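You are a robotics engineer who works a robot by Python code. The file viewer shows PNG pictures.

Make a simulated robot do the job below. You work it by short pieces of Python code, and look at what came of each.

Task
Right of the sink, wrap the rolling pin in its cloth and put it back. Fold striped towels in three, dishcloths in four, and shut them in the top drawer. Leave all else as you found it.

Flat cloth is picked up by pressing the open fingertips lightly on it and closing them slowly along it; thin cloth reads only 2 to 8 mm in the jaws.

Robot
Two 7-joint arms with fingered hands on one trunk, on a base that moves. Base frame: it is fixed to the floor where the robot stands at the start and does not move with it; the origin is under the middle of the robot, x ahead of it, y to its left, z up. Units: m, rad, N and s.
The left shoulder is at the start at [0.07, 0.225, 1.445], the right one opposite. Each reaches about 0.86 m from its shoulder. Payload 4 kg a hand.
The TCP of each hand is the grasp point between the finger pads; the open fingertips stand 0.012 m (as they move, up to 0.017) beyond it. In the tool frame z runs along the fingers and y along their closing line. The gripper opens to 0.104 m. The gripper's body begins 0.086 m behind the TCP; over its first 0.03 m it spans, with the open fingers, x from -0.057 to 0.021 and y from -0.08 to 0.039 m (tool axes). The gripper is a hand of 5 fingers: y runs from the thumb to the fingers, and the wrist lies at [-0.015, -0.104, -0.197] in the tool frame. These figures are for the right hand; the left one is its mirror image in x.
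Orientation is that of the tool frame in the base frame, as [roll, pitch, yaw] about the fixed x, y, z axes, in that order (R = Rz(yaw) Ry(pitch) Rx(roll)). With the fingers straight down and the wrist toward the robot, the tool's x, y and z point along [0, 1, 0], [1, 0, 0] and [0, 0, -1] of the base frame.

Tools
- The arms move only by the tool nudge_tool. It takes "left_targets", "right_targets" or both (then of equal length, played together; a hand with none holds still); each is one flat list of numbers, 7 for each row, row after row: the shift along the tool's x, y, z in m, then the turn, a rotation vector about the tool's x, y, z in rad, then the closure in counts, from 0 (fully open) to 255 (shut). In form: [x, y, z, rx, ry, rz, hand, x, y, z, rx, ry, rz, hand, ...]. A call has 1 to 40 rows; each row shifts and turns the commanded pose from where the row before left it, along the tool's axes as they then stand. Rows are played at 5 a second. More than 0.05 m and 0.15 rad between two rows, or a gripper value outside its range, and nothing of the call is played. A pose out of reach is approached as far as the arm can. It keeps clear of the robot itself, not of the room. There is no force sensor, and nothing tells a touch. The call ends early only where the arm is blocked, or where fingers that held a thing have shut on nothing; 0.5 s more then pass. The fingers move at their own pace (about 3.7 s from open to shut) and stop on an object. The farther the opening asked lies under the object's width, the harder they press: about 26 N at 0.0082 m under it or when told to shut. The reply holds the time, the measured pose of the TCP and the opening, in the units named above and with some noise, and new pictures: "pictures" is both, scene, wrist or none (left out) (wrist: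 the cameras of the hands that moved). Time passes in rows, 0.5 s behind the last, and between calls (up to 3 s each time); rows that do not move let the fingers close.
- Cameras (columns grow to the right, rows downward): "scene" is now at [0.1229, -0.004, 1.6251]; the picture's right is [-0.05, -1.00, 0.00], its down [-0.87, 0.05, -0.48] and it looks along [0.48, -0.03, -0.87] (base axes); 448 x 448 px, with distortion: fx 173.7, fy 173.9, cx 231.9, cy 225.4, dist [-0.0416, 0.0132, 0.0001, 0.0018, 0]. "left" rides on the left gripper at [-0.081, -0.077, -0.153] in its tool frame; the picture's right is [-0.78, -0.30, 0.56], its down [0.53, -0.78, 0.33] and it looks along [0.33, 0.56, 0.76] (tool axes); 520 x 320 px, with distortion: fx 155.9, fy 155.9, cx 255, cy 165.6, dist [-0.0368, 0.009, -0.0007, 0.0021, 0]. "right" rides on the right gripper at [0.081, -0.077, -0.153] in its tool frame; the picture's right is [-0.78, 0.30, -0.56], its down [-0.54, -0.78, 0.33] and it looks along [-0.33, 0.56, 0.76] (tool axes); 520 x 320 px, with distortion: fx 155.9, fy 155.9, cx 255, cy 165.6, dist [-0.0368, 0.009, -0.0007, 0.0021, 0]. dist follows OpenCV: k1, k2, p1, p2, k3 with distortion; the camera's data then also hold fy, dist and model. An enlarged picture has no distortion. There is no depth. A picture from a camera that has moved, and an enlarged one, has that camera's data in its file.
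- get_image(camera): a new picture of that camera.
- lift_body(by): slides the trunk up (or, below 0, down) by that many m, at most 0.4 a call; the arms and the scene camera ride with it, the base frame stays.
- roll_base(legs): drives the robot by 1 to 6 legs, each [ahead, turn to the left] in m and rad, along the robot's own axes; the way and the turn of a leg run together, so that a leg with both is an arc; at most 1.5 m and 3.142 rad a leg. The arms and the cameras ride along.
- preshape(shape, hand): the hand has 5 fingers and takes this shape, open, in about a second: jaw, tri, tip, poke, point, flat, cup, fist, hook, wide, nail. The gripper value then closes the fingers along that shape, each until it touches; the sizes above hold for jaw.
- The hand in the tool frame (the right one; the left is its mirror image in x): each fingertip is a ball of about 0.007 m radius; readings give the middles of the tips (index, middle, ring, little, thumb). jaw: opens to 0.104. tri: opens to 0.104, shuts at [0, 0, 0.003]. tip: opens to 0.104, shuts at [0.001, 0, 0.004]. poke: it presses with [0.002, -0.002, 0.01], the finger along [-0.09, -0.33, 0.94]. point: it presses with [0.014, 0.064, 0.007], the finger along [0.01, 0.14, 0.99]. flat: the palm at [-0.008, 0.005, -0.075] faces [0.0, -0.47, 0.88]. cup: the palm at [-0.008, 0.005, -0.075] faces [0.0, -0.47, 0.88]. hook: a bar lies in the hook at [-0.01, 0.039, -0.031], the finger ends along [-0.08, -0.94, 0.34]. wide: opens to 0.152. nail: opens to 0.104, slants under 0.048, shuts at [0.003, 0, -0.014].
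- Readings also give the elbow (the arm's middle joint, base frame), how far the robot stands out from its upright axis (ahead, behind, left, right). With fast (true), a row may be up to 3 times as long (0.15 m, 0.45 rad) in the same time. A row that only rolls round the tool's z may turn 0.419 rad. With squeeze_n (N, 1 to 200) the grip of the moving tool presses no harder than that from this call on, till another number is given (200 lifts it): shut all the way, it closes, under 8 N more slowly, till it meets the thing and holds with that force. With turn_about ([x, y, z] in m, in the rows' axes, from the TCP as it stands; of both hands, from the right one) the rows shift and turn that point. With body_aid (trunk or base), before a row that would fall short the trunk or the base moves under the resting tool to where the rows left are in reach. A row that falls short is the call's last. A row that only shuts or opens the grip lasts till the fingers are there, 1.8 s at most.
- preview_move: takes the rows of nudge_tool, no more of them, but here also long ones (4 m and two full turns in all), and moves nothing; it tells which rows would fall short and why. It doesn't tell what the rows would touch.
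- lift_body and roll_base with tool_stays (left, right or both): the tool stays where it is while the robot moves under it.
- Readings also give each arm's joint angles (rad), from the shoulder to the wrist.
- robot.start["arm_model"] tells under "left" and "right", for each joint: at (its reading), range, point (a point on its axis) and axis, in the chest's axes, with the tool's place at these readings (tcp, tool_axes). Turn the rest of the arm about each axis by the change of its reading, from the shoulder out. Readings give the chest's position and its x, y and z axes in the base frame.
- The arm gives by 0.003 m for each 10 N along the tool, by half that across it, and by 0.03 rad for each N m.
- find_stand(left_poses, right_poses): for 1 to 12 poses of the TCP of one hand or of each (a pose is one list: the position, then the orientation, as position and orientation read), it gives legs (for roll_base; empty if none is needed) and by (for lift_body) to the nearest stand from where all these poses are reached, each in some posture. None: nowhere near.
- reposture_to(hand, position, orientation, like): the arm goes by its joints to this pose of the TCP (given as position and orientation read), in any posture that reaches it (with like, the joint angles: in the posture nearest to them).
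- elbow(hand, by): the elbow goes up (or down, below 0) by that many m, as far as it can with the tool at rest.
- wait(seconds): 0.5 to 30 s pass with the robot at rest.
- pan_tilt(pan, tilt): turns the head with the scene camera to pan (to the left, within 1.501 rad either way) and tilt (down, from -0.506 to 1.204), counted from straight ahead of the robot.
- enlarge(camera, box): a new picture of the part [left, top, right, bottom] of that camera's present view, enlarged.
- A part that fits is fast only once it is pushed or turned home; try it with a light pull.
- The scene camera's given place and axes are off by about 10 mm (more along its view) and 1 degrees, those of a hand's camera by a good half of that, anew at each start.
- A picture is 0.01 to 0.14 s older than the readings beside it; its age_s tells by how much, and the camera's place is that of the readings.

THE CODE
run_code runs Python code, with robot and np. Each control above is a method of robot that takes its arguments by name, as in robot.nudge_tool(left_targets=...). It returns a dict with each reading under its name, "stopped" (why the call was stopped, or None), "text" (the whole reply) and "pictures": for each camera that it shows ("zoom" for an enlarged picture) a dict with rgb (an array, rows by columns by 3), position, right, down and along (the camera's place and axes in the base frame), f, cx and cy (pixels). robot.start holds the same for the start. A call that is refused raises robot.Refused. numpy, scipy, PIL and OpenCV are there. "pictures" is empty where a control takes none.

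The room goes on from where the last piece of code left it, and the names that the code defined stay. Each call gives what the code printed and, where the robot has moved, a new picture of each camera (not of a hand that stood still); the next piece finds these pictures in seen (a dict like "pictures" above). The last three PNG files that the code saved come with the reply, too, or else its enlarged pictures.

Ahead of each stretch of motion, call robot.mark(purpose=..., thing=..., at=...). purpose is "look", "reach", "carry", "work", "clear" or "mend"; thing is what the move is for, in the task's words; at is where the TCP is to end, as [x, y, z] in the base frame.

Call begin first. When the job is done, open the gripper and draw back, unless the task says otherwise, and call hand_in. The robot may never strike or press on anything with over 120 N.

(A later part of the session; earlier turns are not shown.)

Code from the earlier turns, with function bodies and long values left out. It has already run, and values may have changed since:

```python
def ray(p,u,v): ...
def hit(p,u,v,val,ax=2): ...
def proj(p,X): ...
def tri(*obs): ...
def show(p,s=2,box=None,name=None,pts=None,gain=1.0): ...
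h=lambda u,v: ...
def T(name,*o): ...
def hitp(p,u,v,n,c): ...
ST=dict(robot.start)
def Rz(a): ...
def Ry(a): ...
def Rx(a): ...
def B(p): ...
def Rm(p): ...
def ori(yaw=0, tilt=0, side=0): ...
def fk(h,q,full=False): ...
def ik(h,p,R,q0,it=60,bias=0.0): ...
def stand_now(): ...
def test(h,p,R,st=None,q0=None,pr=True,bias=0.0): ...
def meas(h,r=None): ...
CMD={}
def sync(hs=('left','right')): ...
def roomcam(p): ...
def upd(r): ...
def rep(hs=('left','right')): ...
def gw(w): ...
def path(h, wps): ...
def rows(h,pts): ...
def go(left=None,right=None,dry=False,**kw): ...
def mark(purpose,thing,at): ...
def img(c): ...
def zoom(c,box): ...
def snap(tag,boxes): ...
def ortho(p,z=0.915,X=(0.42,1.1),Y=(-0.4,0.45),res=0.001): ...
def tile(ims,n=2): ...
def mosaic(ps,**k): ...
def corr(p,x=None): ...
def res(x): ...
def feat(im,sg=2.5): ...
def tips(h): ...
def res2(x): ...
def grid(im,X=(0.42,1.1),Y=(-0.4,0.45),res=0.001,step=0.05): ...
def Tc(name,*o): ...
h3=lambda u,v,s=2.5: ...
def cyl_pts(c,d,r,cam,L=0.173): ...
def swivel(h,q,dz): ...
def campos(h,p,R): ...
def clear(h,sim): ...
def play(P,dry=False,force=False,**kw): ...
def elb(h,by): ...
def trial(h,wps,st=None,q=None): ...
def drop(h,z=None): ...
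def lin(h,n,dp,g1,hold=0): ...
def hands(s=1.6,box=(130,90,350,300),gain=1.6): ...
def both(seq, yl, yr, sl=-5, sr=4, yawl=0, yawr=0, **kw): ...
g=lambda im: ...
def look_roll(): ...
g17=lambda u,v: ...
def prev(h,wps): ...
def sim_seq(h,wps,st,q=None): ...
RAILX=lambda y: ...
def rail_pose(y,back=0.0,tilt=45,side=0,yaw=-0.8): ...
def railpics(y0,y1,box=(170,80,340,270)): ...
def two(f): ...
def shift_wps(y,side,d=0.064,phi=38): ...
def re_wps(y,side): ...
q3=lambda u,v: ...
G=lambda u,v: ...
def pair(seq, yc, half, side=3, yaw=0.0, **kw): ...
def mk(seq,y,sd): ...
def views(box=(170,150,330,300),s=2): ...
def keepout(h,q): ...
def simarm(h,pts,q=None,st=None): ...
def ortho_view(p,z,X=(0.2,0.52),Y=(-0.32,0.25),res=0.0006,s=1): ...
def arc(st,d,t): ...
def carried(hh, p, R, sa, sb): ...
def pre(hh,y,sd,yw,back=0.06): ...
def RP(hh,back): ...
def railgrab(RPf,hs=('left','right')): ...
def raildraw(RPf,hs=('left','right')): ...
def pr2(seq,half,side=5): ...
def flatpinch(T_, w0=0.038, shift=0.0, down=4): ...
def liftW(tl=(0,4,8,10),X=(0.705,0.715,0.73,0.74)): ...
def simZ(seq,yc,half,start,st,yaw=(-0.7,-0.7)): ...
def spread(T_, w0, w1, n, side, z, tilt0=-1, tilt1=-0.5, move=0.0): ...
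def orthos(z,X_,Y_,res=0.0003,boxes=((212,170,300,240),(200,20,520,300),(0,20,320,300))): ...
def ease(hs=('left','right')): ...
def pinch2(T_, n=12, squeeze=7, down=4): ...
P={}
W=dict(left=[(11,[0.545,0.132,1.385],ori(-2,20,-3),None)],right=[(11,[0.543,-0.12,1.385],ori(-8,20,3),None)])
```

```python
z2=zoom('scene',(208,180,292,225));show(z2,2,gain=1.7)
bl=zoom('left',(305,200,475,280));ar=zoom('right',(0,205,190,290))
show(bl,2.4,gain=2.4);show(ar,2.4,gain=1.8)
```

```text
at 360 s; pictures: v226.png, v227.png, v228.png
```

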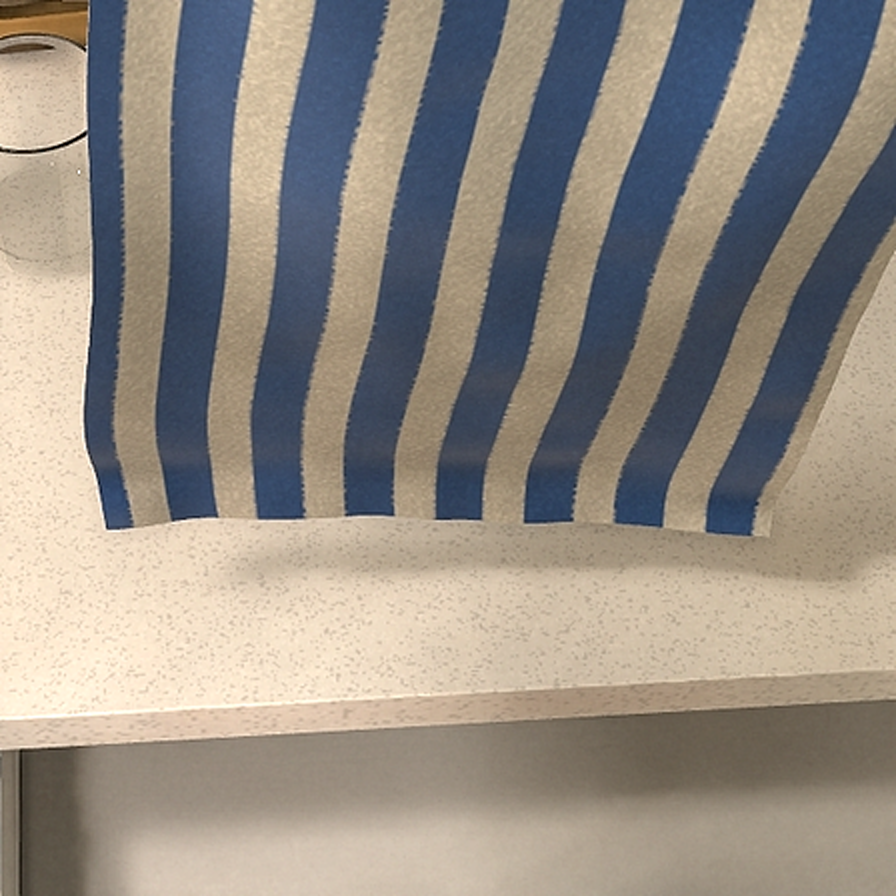

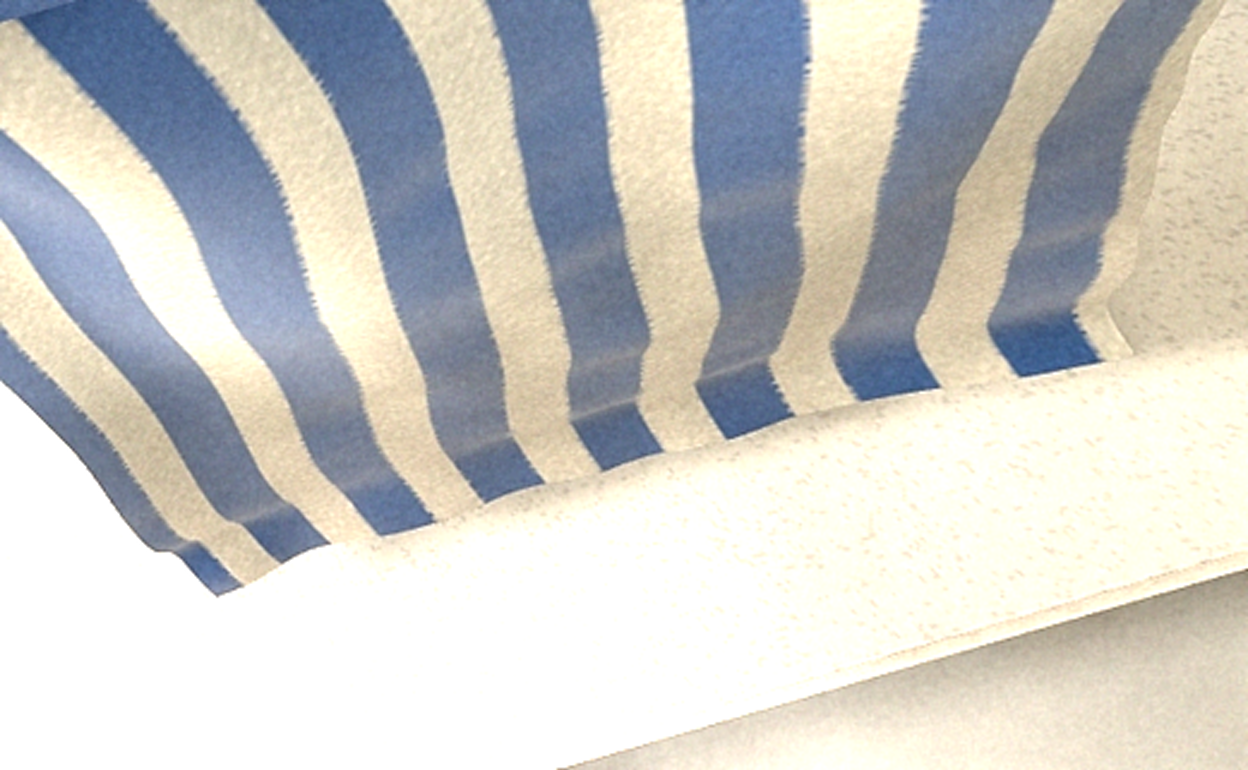

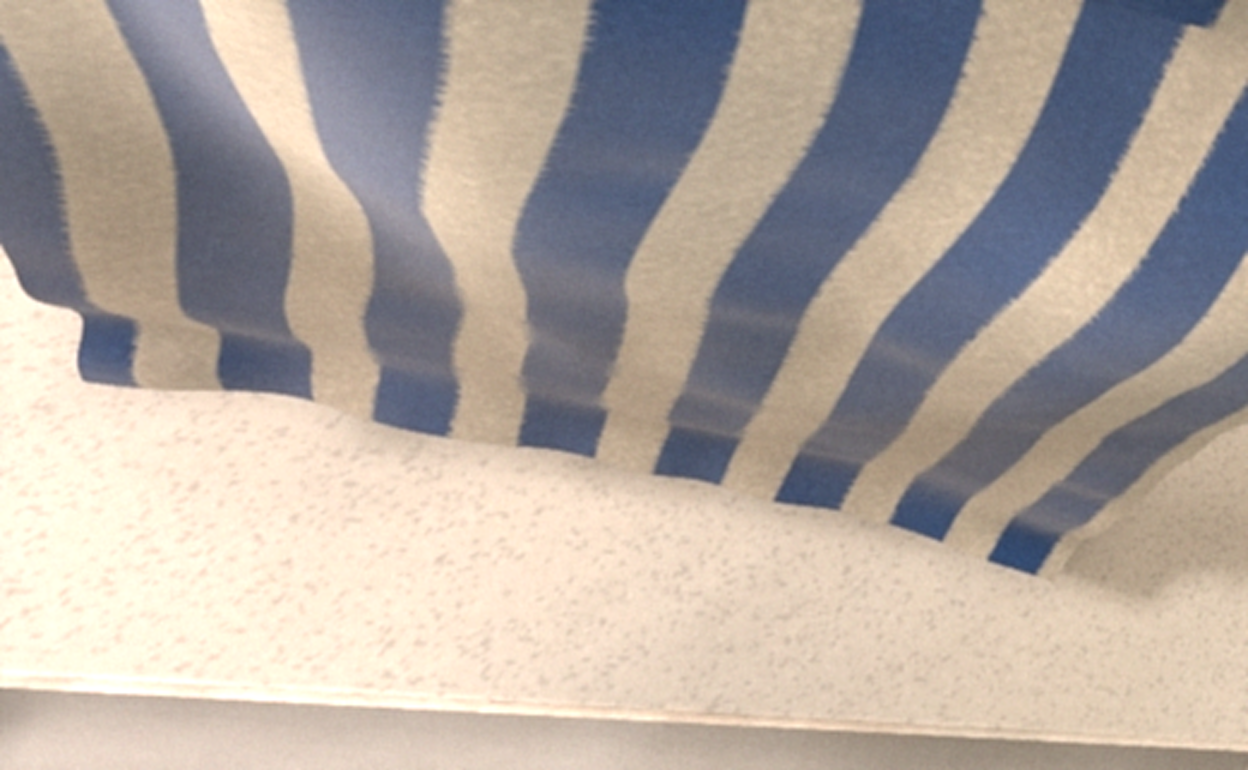

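```python
k=lambda u,v:((u+.5)/2.4-.5,(v+.5)/2.4-.5)
Tc('tipL',(z2,*h(107,529)),(bl,*k(218,596)),(ar,*k(80,380)))
Tc('heelL',(z2,*h(95,468)),(bl,*k(172,551)),(ar,*k(82,314)))
Tc('tipR',(z2,*h(753,535)),(bl,*k(1100,361)),(ar,*k(1036,575)))
Tc('heelR',(z2,*h(754,505)),(bl,*k(1076,308)),(ar,*k(1062,537)))
Tc('tipM',(z2,*h(437,519)),(bl,*k(602,470)),(ar,*k(655,475)))
Tc('heelM',(z2,*h(436,470)),(bl,*k(568,418)),(ar,*k(668,425)))
b,a=hands(1.6,box=(60,110,300,260))
```

```text
tipL [0.5463 0.1609 0.9687] [0.0001, 0.0008, 0.0008]
heelL [0.5562 0.1632 0.9988] [0.0006, 0.0005, 0.0008]
tipR [ 0.5249 -0.1178  0.9654] [0.0002, 0.0007, 0.0005]
heelR [ 0.5376 -0.1218  0.9701] [0.002, 0.0017, 0.0003]
tipM [0.5417 0.0179 0.9672] [0.0003, 0.0006, 0.0005]
heelM [0.5517 0.0193 0.9909] [0.0004, 0.001, 0.0008]
at 360 s; pictures: v229.png
```

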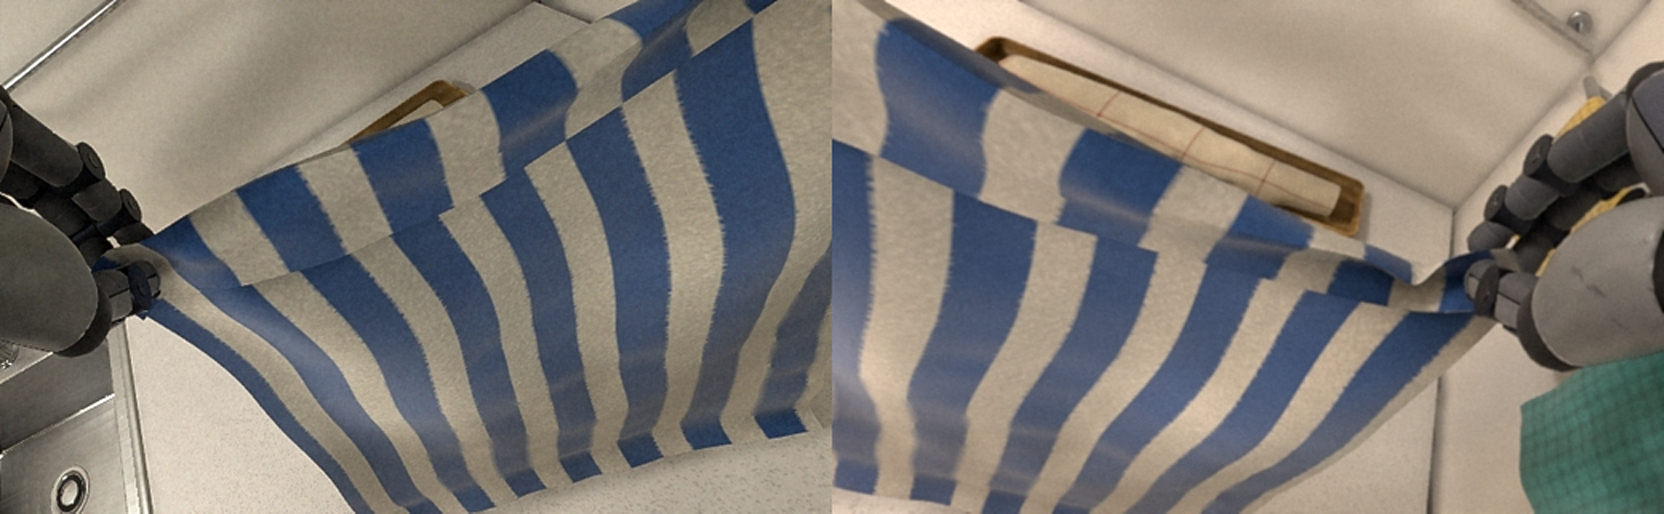

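```python
HB=0.127
seq=[(6,0.468,-0.003,1.365,14,-2,-6,None),(9,0.456,-0.008,1.215,8,-1,-3,None)]
W=pr2(seq,HB,side=3)
go(dry=True,**W)
mark('carry','blue striped towel: into the drawer',[0.456,-0.008,1.215])
go(squeeze_n=7,**W)
z2=zoom('scene',(208,215,298,295));show(z2,2,gain=1.7)
bl=zoom('left',(290,190,490,320));ar=zoom('right',(20,190,220,320))
show(bl,2.4,gain=2.4);show(ar,2.4,gain=1.8)
```

```text
left wall 0.458 rail 0.382 ikerr 0.000 end elbow [0.3376 0.4556 1.3649] q [ 1.3   0.35 -1.48  2.04  0.55 -1.66  1.58] min|q6| 1.62
right wall 0.046 rail 0.025 ikerr 0.000 end elbow [ 0.1223 -0.2569  1.1811] q [ 0.28  0.54 -0.05  2.26  0.45 -1.66  0.44] min|q6| 1.66
cam gap 0.09496659629619096
left rows 15 step 0.024 turn 0.023
right rows 15 step 0.024 turn 0.024
every row is in reach
STOPPED: stopped in row 11 (right hand): the arm was blocked; the commanded pose is now the measured one
t: 362.6
left_position: [0.4678, 0.0982, 1.3188]
left_orientation: [2.937, 0.05, 1.475]
left_width: 0.0047
left_shape: jaw
left_fingertips: [[-0.0047, 0.0088, 0.0036], [0.011, 0.0076, 0.0022], [0.0281, 0.0037, -0.0001], [0.0437, 0.0055, -0.0126], [-0.0009, -0.0056, 0.0013]]
left_joint angles: [1.475, 0.344, -1.326, 2.065, 0.721, -1.766, 1.503]
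left_elbow: [0.369, 0.435, 1.419]
right_position: [0.4515, -0.1532, 1.3192]
right_orientation: [2.942, -0.048, 1.45]
right_width: 0.0056
right_shape: jaw
right_fingertips: [[0.006, 0.0081, 0.0037], [-0.0107, 0.0101, 0.0029], [-0.0274, 0.0052, 0.0001], [-0.0435, 0.0069, -0.0114], [0.0008, -0.0054, 0.0011]]
right_joint angles: [0.641, 0.698, -0.176, 2.297, 0.637, -1.847, 0.653]
right_elbow: [0.177, -0.307, 1.252]
left joints allow a turn about the tool's z of: [4.189, -1.571]
right joints allow a turn about the tool's z of: [2.094, -4.014]
trunk travel left (down, up): [-0.939, 0.001]
robot x, y, heading: [-0.0336, 0.1418, -0.06]
stands out: [0.55, 0.27, 0.38, 0.51]
chest position: [-0.0354, 0.1405, 1.4442]
chest axes: [[0.9983, -0.0591, 0.0004], [0.0591, 0.9983, 0.0003], [-0.0004, -0.0003, 1.0]]
head pan, tilt: [-0.054, 1.065]
stopped in row 11 (right hand): the arm was blocked; the commanded pose is now the measured one
left p [0.4627 0.1201 1.3188] dp(mm) [  5.1   1.1 103.8] dR [-0.001 -0.065 -0.021] w 0.0047 elb [0.348 0.452 1.419] q [ 1.48  0.34 -1.33  2.06  0.72 -1.77  1.5 ]
right p [ 0.4582 -0.1318  1.3192] dp(mm) [  3.7   3.2 104.2] dR [-0.007 -0.059 -0.032] w 0.0056 elb [ 0.191 -0.298  1.252] q [ 0.64  0.7  -0.18  2.3   0.64 -1.85  0.65]
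at 363 s; pictures: scene, right, left, v230.png, v231.png, v232.png
```

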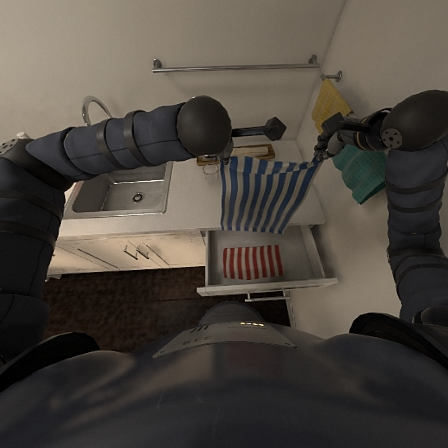

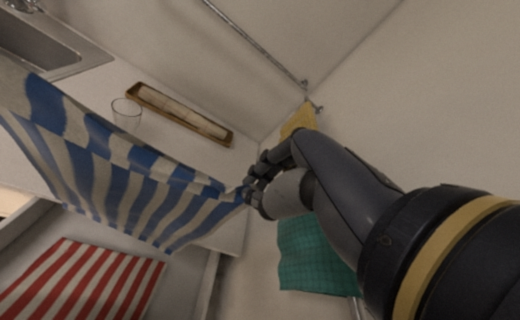

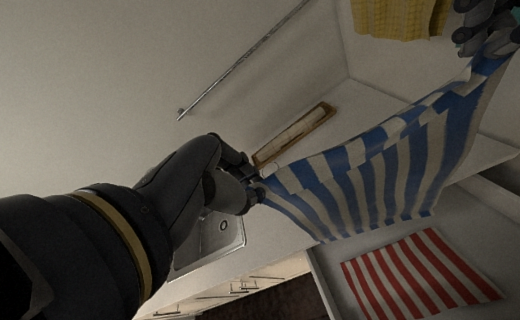

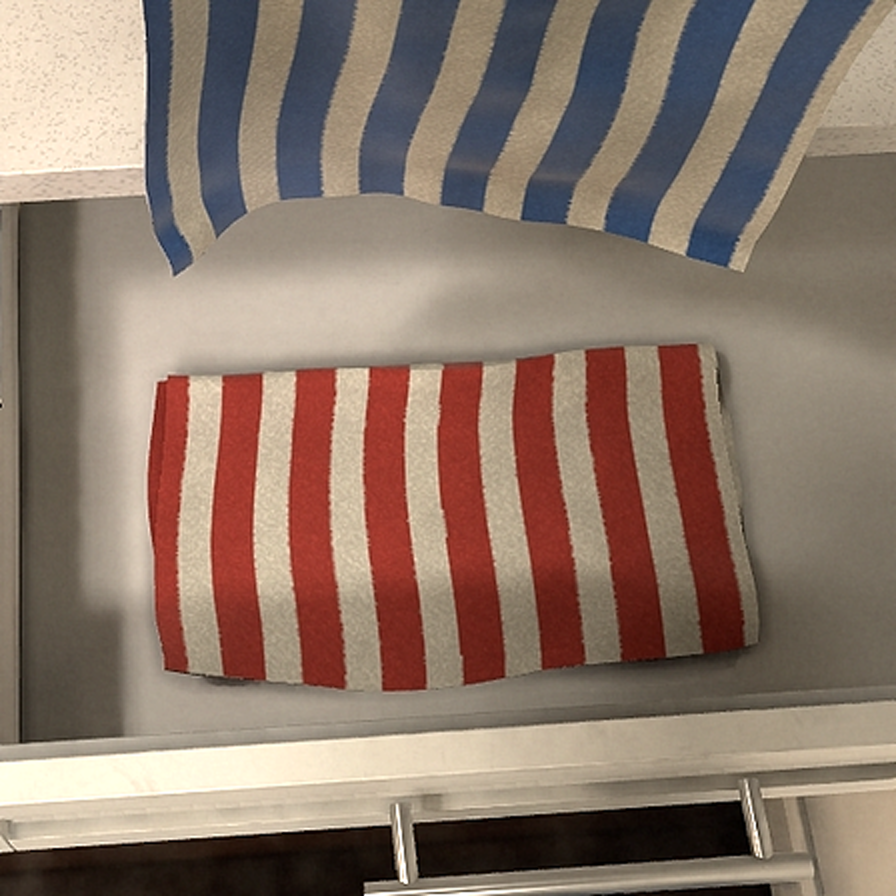

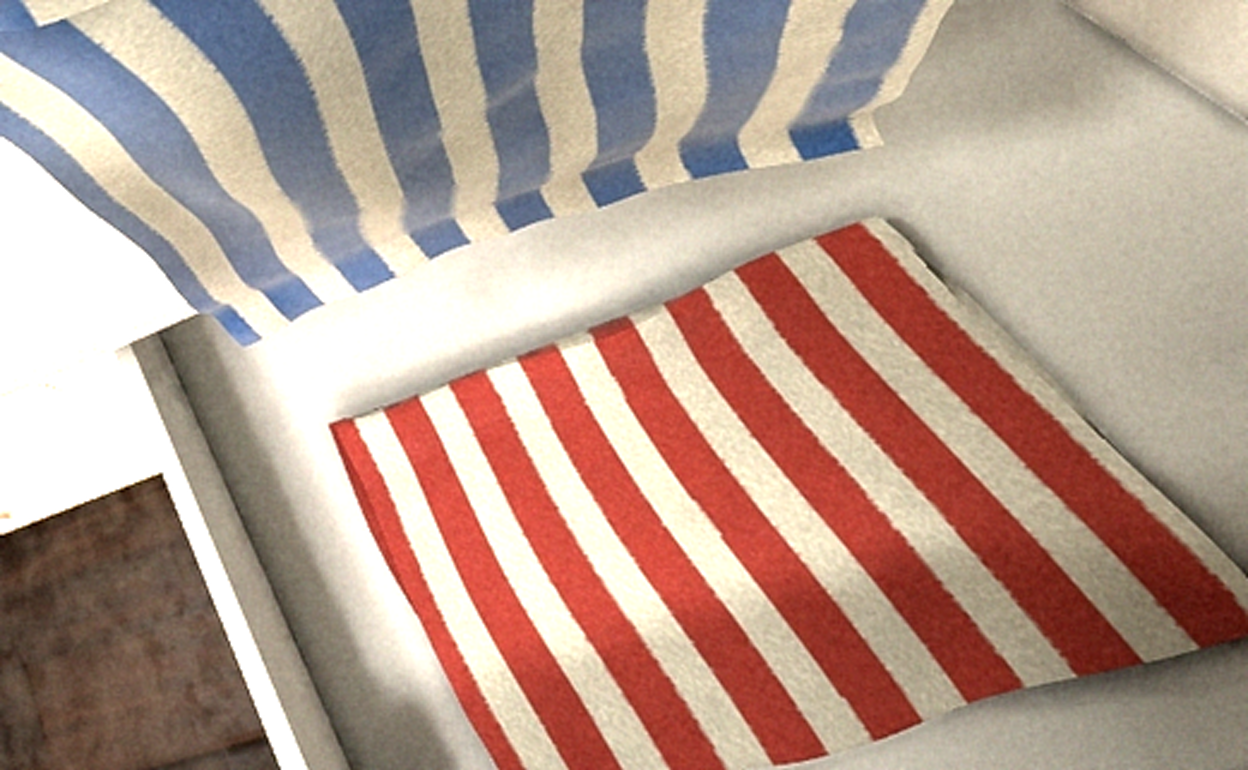

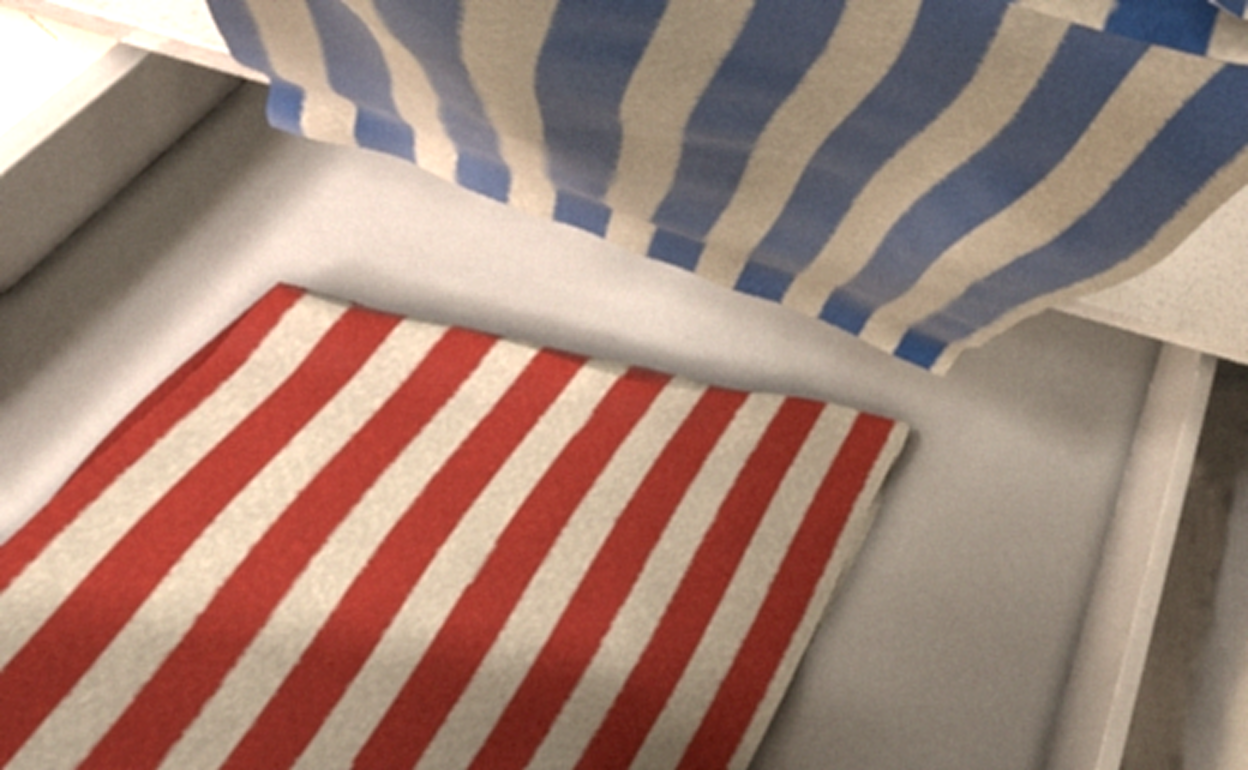

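```python
def swivels(hh,p,R,q,st=None,n=14,step=0.06):
    q,e,P=test(hh,p,R,st=st,q0=np.array(q),pr=False);x0,R0_,_,_=fk(hh,q);out=[]
    for sgn in(1,-1):
        qq=q.copy();nprev=None
        for i in range(n):
            x,R_,P_,A=fk(hh,qq);J=np.r_[np.cross(A,x-P_).T,A.T];nv=np.linalg.svd(J)[2][-1]
            if nprev is None: nv=nv*sgn*np.sign(nv[1])
            elif nv@nprev<0: nv=-nv
            nprev=nv;qq,e,P=test(hh,p,R,st=st,q0=qq+nv*step*2,pr=False);out.append((sgn*(i+1),P[3].round(3),qq.round(2),round(e,3)))
    return sorted(out,key=lambda t:t[0])
for o in swivels('right',*CMD['right'],ST['right_joint angles'],n=8): print(o)
```

```text
(-8, array([ 0.214, -0.216,  1.206]), array([ 0.61,  0.4 ,  0.  ,  2.3 ,  0.41, -2.01,  0.35]), np.float64(0.001))
(-7, array([ 0.214, -0.216,  1.206]), array([ 0.61,  0.4 ,  0.  ,  2.3 ,  0.41, -2.01,  0.35]), np.float64(0.001))
(-6, array([ 0.214, -0.216,  1.206]), array([ 0.61,  0.4 ,  0.  ,  2.3 ,  0.41, -2.01,  0.35]), np.float64(0.001))
(-5, array([ 0.214, -0.217,  1.206]), array([ 0.61,  0.4 ,  0.  ,  2.3 ,  0.41, -2.01,  0.36]), np.float64(0.0))
(-4, array([ 0.212, -0.226,  1.21 ]), array([ 0.61,  0.43, -0.02,  2.3 ,  0.44, -1.99,  0.39]), np.float64(0.0))
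(-3, array([ 0.207, -0.245,  1.218]), array([ 0.61,  0.5 , -0.05,  2.3 ,  0.49, -1.96,  0.46]), np.float64(0.0))
(-2, array([ 0.202, -0.264,  1.228]), array([ 0.62,  0.56, -0.09,  2.3 ,  0.54, -1.93,  0.53]), np.float64(0.0))
(-1, array([ 0.196, -0.282,  1.239]), array([ 0.63,  0.63, -0.13,  2.3 ,  0.59, -1.89,  0.59]), np.float64(0.0))
(1, array([ 0.185, -0.314,  1.266]), array([ 0.66,  0.77, -0.22,  2.3 ,  0.68, -1.8 ,  0.71]), np.float64(0.0))
(2, array([ 0.18 , -0.329,  1.281]), array([ 0.68,  0.83, -0.28,  2.3 ,  0.72, -1.76,  0.77]), np.float64(0.0))
(3, array([ 0.175, -0.342,  1.296]), array([ 0.71,  0.89, -0.33,  2.3 ,  0.75, -1.71,  0.82]), np.float64(0.0))
(4, array([ 0.17 , -0.353,  1.312]), array([ 0.75,  0.95, -0.4 ,  2.3 ,  0.78, -1.66,  0.87]), np.float64(0.0))
(5, array([ 0.166, -0.363,  1.328]), array([ 0.8 ,  1.01, -0.47,  2.3 ,  0.81, -1.62,  0.91]), np.float64(0.0))
(6, array([ 0.162, -0.371,  1.343]), array([ 0.85,  1.05, -0.54,  2.3 ,  0.83, -1.58,  0.95]), np.float64(0.0))
(7, array([ 0.158, -0.377,  1.358]), array([ 0.91,  1.1 , -0.62,  2.3 ,  0.85, -1.54,  0.99]), np.float64(0.0))
(8, array([ 0.155, -0.382,  1.371]), array([ 0.97,  1.13, -0.7 ,  2.3 ,  0.87, -1.5 ,  1.02]), np.float64(0.0))
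at 363 s; pictures: none, as the robot has not moved
```

```python
_keepout0=keepout
def keepout(hh,q):
    q=np.array(_keepout0(hh,q));x0,R0_,P,A=fk(hh,q)
    for k_ in range(40):
        need=abs(q[5])-1.83
        if need<0.003: break
        x,R,P,A=fk(hh,q);J=np.r_[np.cross(A,x-P).T,A.T];nv=np.linalg.svd(J)[2][-1]
        g_=nv[5]*np.sign(q[5])
        if abs(g_)<0.03: break
        q,_=ik(hh,x0,R0_,q-nv*np.clip(need/g_,-.06,.06))
    return q
WALLY=-0.356
def showsim(hh,wps,every=2,q=None,st=None):
    sim=simarm(hh,path(hh,wps),q=q,st=st)
    for s in sim[::every]+sim[-1:]: print(s[3].round(3),'elb',s[2][3].round(3),np.round(clear(hh,[s]),3),s[0].round(2))
    return sim
for t,yw,sd in((8,-3,3),(16,-12,0),(14,-14,-4)):
    print(t,yw,sd);showsim('right',[(8,[0.456,-0.133,1.215],ori(yw,t,sd),None)])
```

```text
8 -3 3
[ 0.458 -0.132  1.315] elb [ 0.186 -0.303  1.253] [-0.007  0.046  0.   ] [ 0.63  0.72 -0.19  2.3   0.64 -1.82  0.67]
[ 0.458 -0.132  1.286] elb [ 0.167 -0.305  1.24 ] [-0.009  0.052  0.   ] [ 0.54  0.72 -0.18  2.3   0.62 -1.75  0.65]
[ 0.457 -0.133  1.248] elb [ 0.142 -0.306  1.226] [-0.01   0.057  0.   ] [ 0.42  0.73 -0.18  2.28  0.58 -1.66  0.64]
[ 0.456 -0.133  1.219] elb [ 0.125 -0.306  1.217] [-0.01   0.058  0.   ] [ 0.34  0.73 -0.19  2.26  0.55 -1.58  0.62]
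[ 0.456 -0.133  1.215] elb [ 0.122 -0.305  1.216] [-0.009  0.059  0.   ] [ 0.33  0.73 -0.19  2.26  0.54 -1.57  0.62]
16 -12 0
[ 0.458 -0.132  1.315] elb [ 0.186 -0.303  1.253] [-0.007  0.047  0.   ] [ 0.63  0.72 -0.19  2.3   0.63 -1.82  0.67]
[ 0.458 -0.132  1.286] elb [ 0.165 -0.304  1.238] [-0.008  0.059  0.   ] [ 0.53  0.72 -0.22  2.33  0.53 -1.76  0.7 ]
[ 0.457 -0.133  1.248] elb [ 0.138 -0.303  1.221] [-0.007  0.075  0.   ] [ 0.4   0.72 -0.26  2.35  0.37 -1.67  0.75]
[ 0.456 -0.133  1.219] elb [ 0.119 -0.301  1.21 ] [-0.005  0.086  0.   ] [ 0.31  0.72 -0.3   2.35  0.24 -1.6   0.79]
[ 0.456 -0.133  1.215] elb [ 0.116 -0.3    1.208] [-0.004  0.087  0.   ] [ 0.3   0.71 -0.31  2.34  0.22 -1.59  0.8 ]
14 -14 -4
[ 0.458 -0.132  1.315] elb [ 0.187 -0.304  1.254] [-0.008  0.046  0.   ] [ 0.63  0.72 -0.2   2.3   0.63 -1.83  0.68]
[ 0.458 -0.132  1.286] elb [ 0.172 -0.304  1.242] [-0.008  0.056  0.   ] [ 0.56  0.72 -0.25  2.33  0.51 -1.79  0.71]
[ 0.457 -0.133  1.248] elb [ 0.153 -0.301  1.227] [-0.005  0.07   0.   ] [ 0.47  0.72 -0.33  2.33  0.34 -1.75  0.77]
[ 0.456 -0.133  1.219] elb [ 0.141 -0.298  1.217] [-0.002  0.081  0.   ] [ 0.41  0.71 -0.4   2.32  0.2  -1.72  0.82]
[ 0.456 -0.133  1.215] elb [ 0.139 -0.297  1.216] [-0.001  0.082  0.   ] [ 0.4   0.71 -0.41  2.32  0.18 -1.72  0.82]
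at 363 s; pictures: none, as the robot has not moved
```

```python
mark('mend','blue striped towel: right elbow away from the wall',[0.458,-0.132,1.319])
r=upd(robot.elbow(hand='right',by=-0.035));print(r['text'].split('\n')[0]);rep()
```

```text
t: 364.8
left p [0.463  0.1196 1.3186] dp(mm) [ 0.3 -0.5 -0.2] dR [ 0.    -0.     0.002] w 0.0047 elb [0.349 0.452 1.419] q [ 1.48  0.34 -1.33  2.06  0.72 -1.77  1.5 ]
right p [ 0.4589 -0.132   1.3189] dp(mm) [ 0.7 -0.2 -0.3] dR [0. 0. 0.] w 0.0056 elb [ 0.207 -0.248  1.219] q [ 0.61  0.5  -0.06  2.3   0.5  -1.96  0.47]
at 365 s; pictures: scene
```

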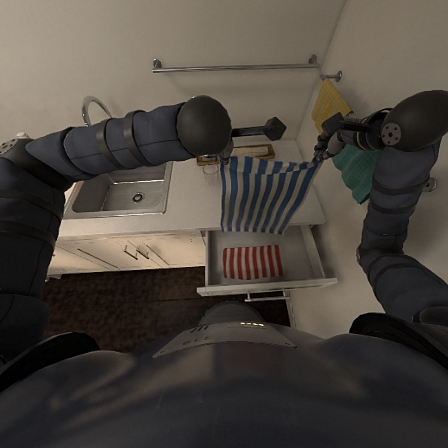

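```python
mark('carry','blue striped towel: into the drawer',[0.46,-0.004,1.255])
W=pr2([(4,0.46,-0.002,1.255,14,-1,-7,None)],HB,side=3)
go(squeeze_n=7,force=True,**W)
```

```text
right wall -0.005 rail 0.049 ikerr 0.000 end elbow [ 0.1385 -0.3003  1.2181] q [ 0.39  0.71 -0.2   2.34  0.45 -1.64  0.69] min|q6| 1.64
left p [0.4616 0.1249 1.2549] dp(mm) [ 0.1 -0.1 -0.1] dR [-0.     0.005  0.   ] w 0.0047 elb [0.341 0.46  1.382] q [ 1.36  0.37 -1.45  2.1   0.53 -1.72  1.58]
right p [ 0.4593 -0.1289  1.2551] dp(mm) [0.8 0.1 0.1] dR [ 0.003 -0.005  0.   ] w 0.0056 elb [ 0.141 -0.258  1.187] q [ 0.36  0.55 -0.09  2.34  0.37 -1.7   0.53]
at 366 s; pictures: scene, right, left
```

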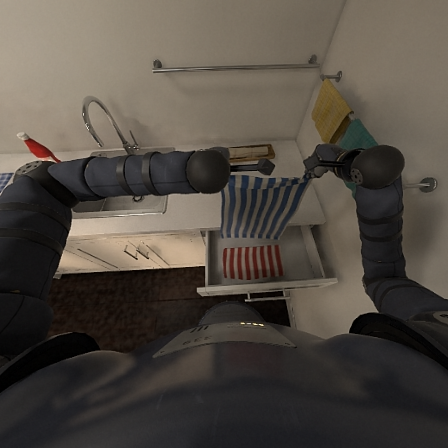

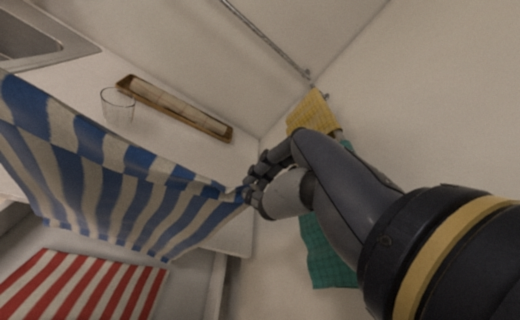

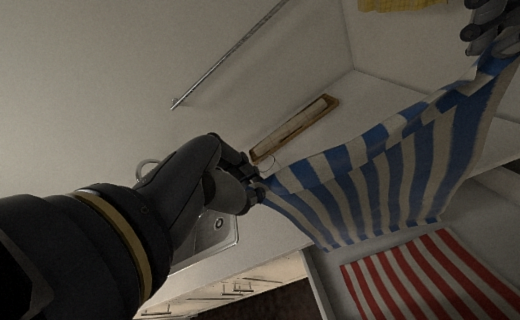

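```python
mark('mend','blue striped towel: right elbow away from the wall',[0.459,-0.129,1.255])
elb('right',-0.035)
seq=[(4,0.455,-0.006,1.203,10,-1,-5,None),(3,0.425,-0.006,1.195,7,-1,-4,None),(10,0.268,-0.003,1.045,-10,-1,-3,None),(10,0.44,0.003,0.885,14,-1,-2,None),(9,0.325,0.005,0.825,-22,-1,-2,None)]
W=pr2(seq,HB,side=3)
go(dry=True,**W)
sim=showsim('right',W['right'],3)
z2=zoom('scene',(208,215,298,295));show(z2,2,gain=1.7)
bl=zoom('left',(290,190,490,320));ar=zoom('right',(20,190,220,320))
show(bl,2.4,gain=2.4);show(ar,2.4,gain=1.8)
```

```text
right p [ 0.4596 -0.1291  1.2552] dp(mm) [ 1.1 -0.1  0.2] dR [ 0.003 -0.005  0.   ] w 0.0056 elb [ 0.155 -0.179  1.153] q [ 0.36  0.28  0.04  2.34  0.22 -1.79  0.26]
left wall 0.452 rail 0.384 ikerr 0.000 end elbow [0.2211 0.4254 1.1804] q [ 0.62  0.26 -1.6   1.36  0.4  -1.08  1.44] min|q6| 1.07
right wall 0.111 rail 0.092 ikerr 0.000 end elbow [-0.0004 -0.1693  1.1244] q [-0.14  0.26 -0.11  1.55  0.25 -1.11  0.15] min|q6| 0.51
cam gap 0.09783734790734022
left rows 36 step 0.031 turn 0.104
right rows 36 step 0.031 turn 0.104
every row is in reach
[ 0.458 -0.13   1.248] elb [ 0.149 -0.18   1.151] [0.116 0.097 0.   ] [ 0.34  0.28  0.04  2.33  0.22 -1.78  0.25]
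[ 0.453 -0.133  1.203] elb [ 0.118 -0.181  1.14 ] [0.115 0.093 0.   ] [ 0.24  0.28  0.06  2.29  0.26 -1.69  0.22]
[ 0.423 -0.133  1.195] elb [ 0.101 -0.184  1.137] [0.112 0.092 0.   ] [ 0.18  0.29  0.09  2.35  0.3  -1.76  0.21]
[ 0.372 -0.133  1.166] elb [ 0.056 -0.184  1.129] [0.112 0.092 0.   ] [ 0.04  0.29  0.14  2.44  0.33 -1.8   0.21]
[ 0.31  -0.132  1.116] elb [-0.02  -0.177  1.129] [0.119 0.092 0.   ] [-0.2   0.27  0.17  2.5   0.34 -1.74  0.19]
[ 0.27  -0.13   1.061] elb [-0.083 -0.166  1.141] [0.13  0.102 0.   ] [-0.4   0.23  0.17  2.46  0.3  -1.59  0.14]
[ 0.284 -0.129  1.012] elb [-0.096 -0.154  1.144] [0.142 0.11  0.   ] [-0.44  0.2   0.13  2.32  0.25 -1.36  0.1 ]
[ 0.352 -0.127  0.957] elb [-0.07  -0.154  1.134] [0.142 0.116 0.   ] [-0.36  0.2   0.05  2.04  0.2  -1.    0.09]
[ 0.421 -0.125  0.909] elb [-0.029 -0.155  1.125] [0.141 0.132 0.   ] [-0.23  0.21 -0.02  1.73  0.17 -0.64  0.11]
[ 0.435 -0.124  0.876] elb [-0.012 -0.156  1.122] [0.14  0.153 0.   ] [-0.18  0.21 -0.07  1.57  0.15 -0.51  0.13]
[ 0.391 -0.123  0.848] elb [-0.012 -0.162  1.124] [0.134 0.15  0.   ] [-0.18  0.23 -0.08  1.58  0.19 -0.75  0.14]
[ 0.338 -0.122  0.829] elb [-0.004 -0.168  1.124] [0.128 0.147 0.   ] [-0.15  0.26 -0.11  1.56  0.24 -1.04  0.15]
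[ 0.323 -0.122  0.825] elb [-0.    -0.169  1.124] [0.127 0.148 0.   ] [-0.14  0.26 -0.11  1.55  0.25 -1.11  0.15]
at 368 s; pictures: scene, v233.png, v234.png, v235.png
```

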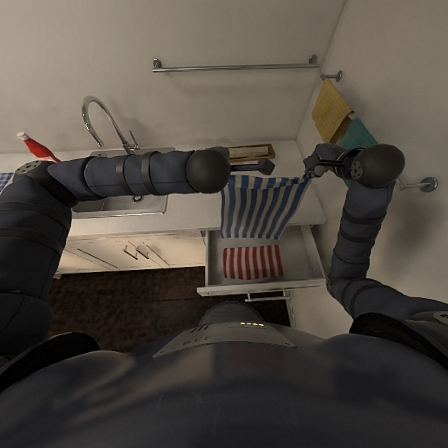

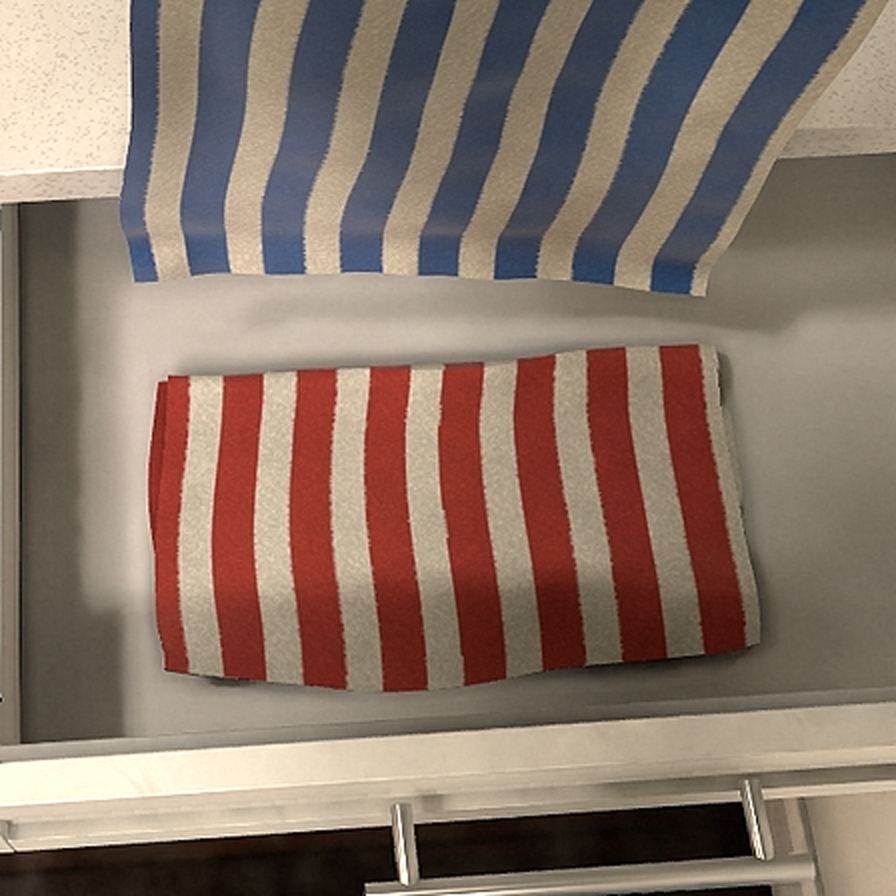

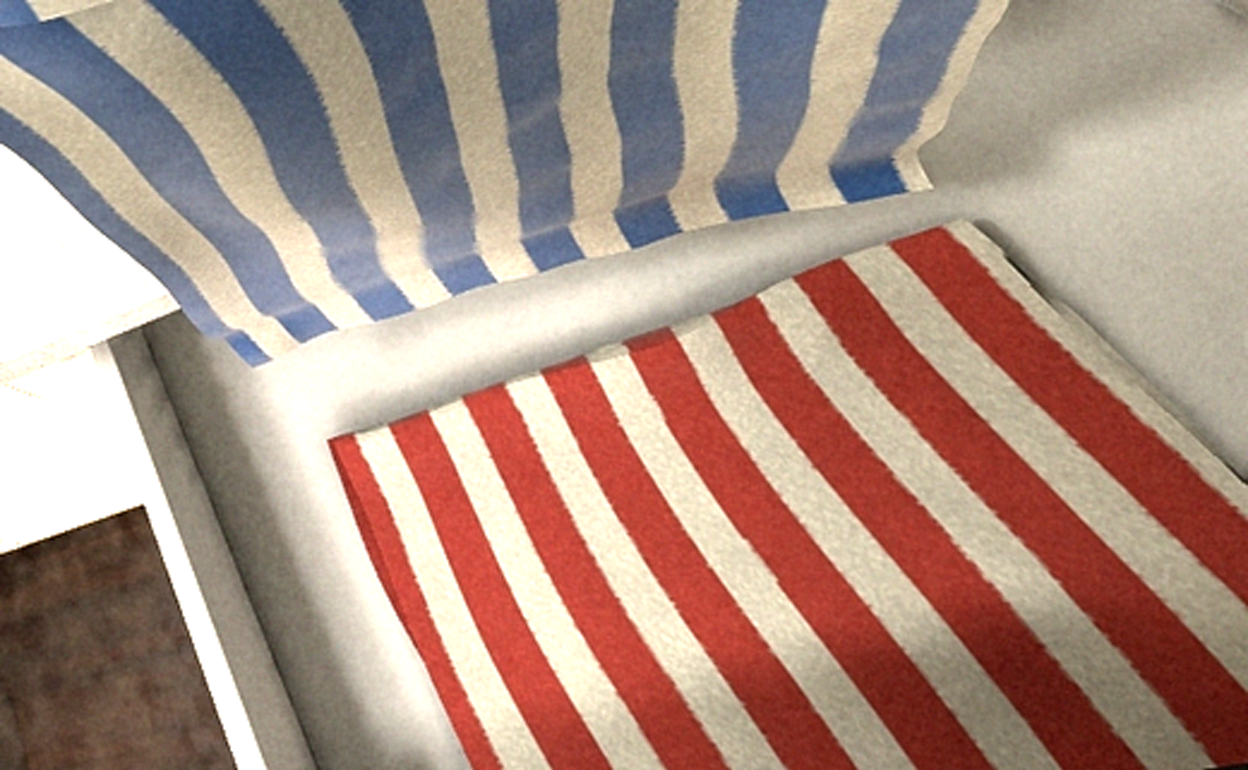

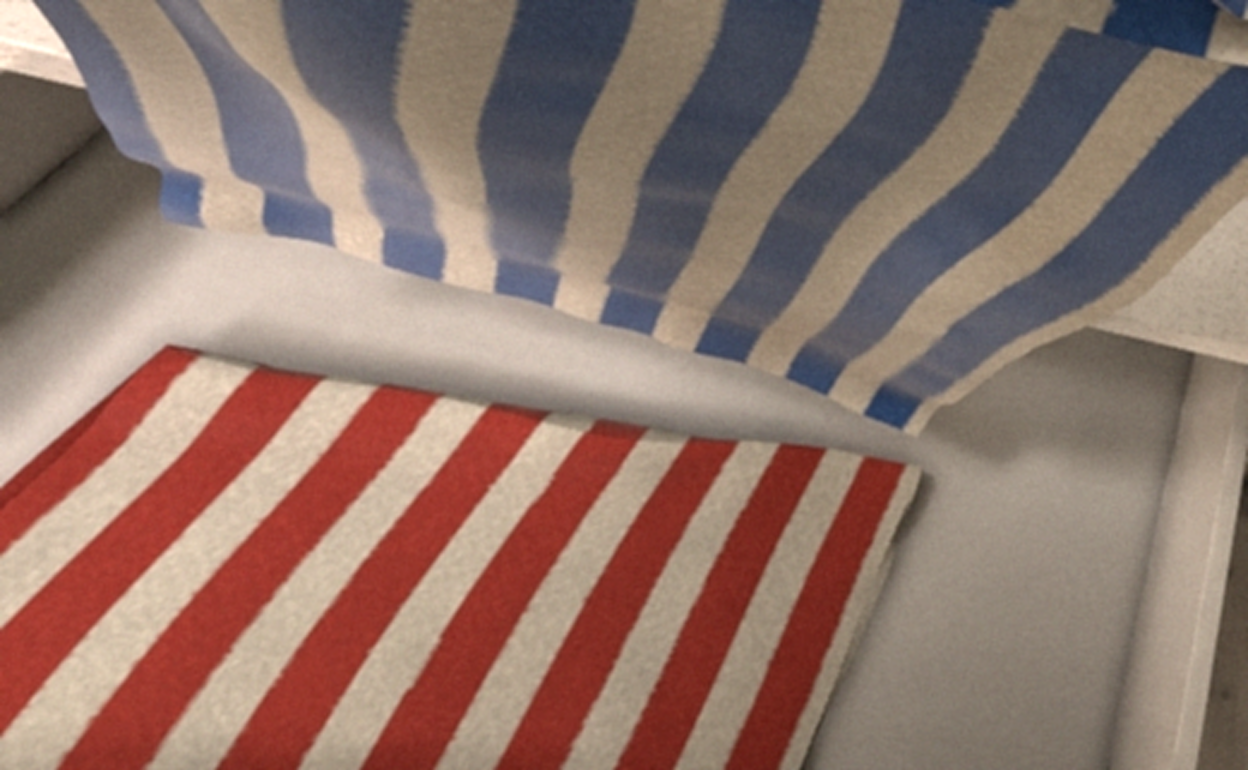

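```python
Tc('tipL',(z2,*h(135,282)),(bl,*k(252,366)),(ar,*k(161,220)))
Tc('tipR',(z2,*h(690,295)),(bl,*k(907,191)),(ar,*k(903,429)))
Tc('redFL',(z2,*h(189,376)),(bl,*k(355,434)),(ar,*k(198,352)))
Tc('redFR',(z2,*h(697,345)),(bl,*k(941,227)),(ar,*k(906,465)))
Tc('redFM',(z2,*h(443,365)),(bl,*k(628,345)),(ar,*k(592,424)))
Tc('redF2',(z2,*h(586,349)),(bl,*k(795,277)),(ar,*k(782,445)))
```

```text
tipL [0.4606 0.1552 0.8379] [0.0003, 0.0005, 0.0002]
tipR [ 0.4348 -0.1248  0.8337] [0.0007, 0.0008, 0.0007]
redFL [0.4276 0.131  0.7893] [0.0003, 0.0015, 0.0014]
redFR [ 0.4274 -0.1393  0.7828] [0.0012, 0.0011, 0.0012]
redFM [ 0.4245 -0.0033  0.7869] [0.0014, 0.0014, 0.0005]
redF2 [ 0.4276 -0.0798  0.7867] [0.0018, 0.0011, 0.0013]
at 368 s; pictures: none, as the robot has not moved
```

```python
mark('work','blue striped towel: lay the first third',[0.395,-0.008,1.172])
seq=[(4,0.460,-0.008,1.201,11,-1,-5,None),(4,0.42,-0.008,1.194,6,-1,-4,None),(3,0.39,-0.007,1.175,2,-1,-4,None)]
go(squeeze_n=7,**pr2(seq,HB,side=3))
z2=zoom('scene',(208,215,298,295));show(z2,1.6,gain=1.7)
bl=zoom('left',(250,170,500,320));ar=zoom('right',(20,170,270,320))
show(np.hstack([bl['rgb'],ar['rgb']]),1.7,gain=2.2)
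```

```text
left p [0.3909 0.1198 1.1753] dp(mm) [-0.6 -0.2  0.3] dR [0.003 0.003 0.003] w 0.0047 elb [0.331 0.451 1.336] q [ 1.22  0.34 -1.52  2.15  0.57 -1.76  1.69]
right p [ 0.3897 -0.1334  1.1751] dp(mm) [1.2 0.6 0.1] dR [0.004 0.001 0.001] w 0.0056 elb [ 0.077 -0.187  1.133] q [ 0.1   0.3   0.12  2.4   0.33 -1.81  0.22]
at 371 s; pictures: scene, right, left, v236.png, v237.png
```

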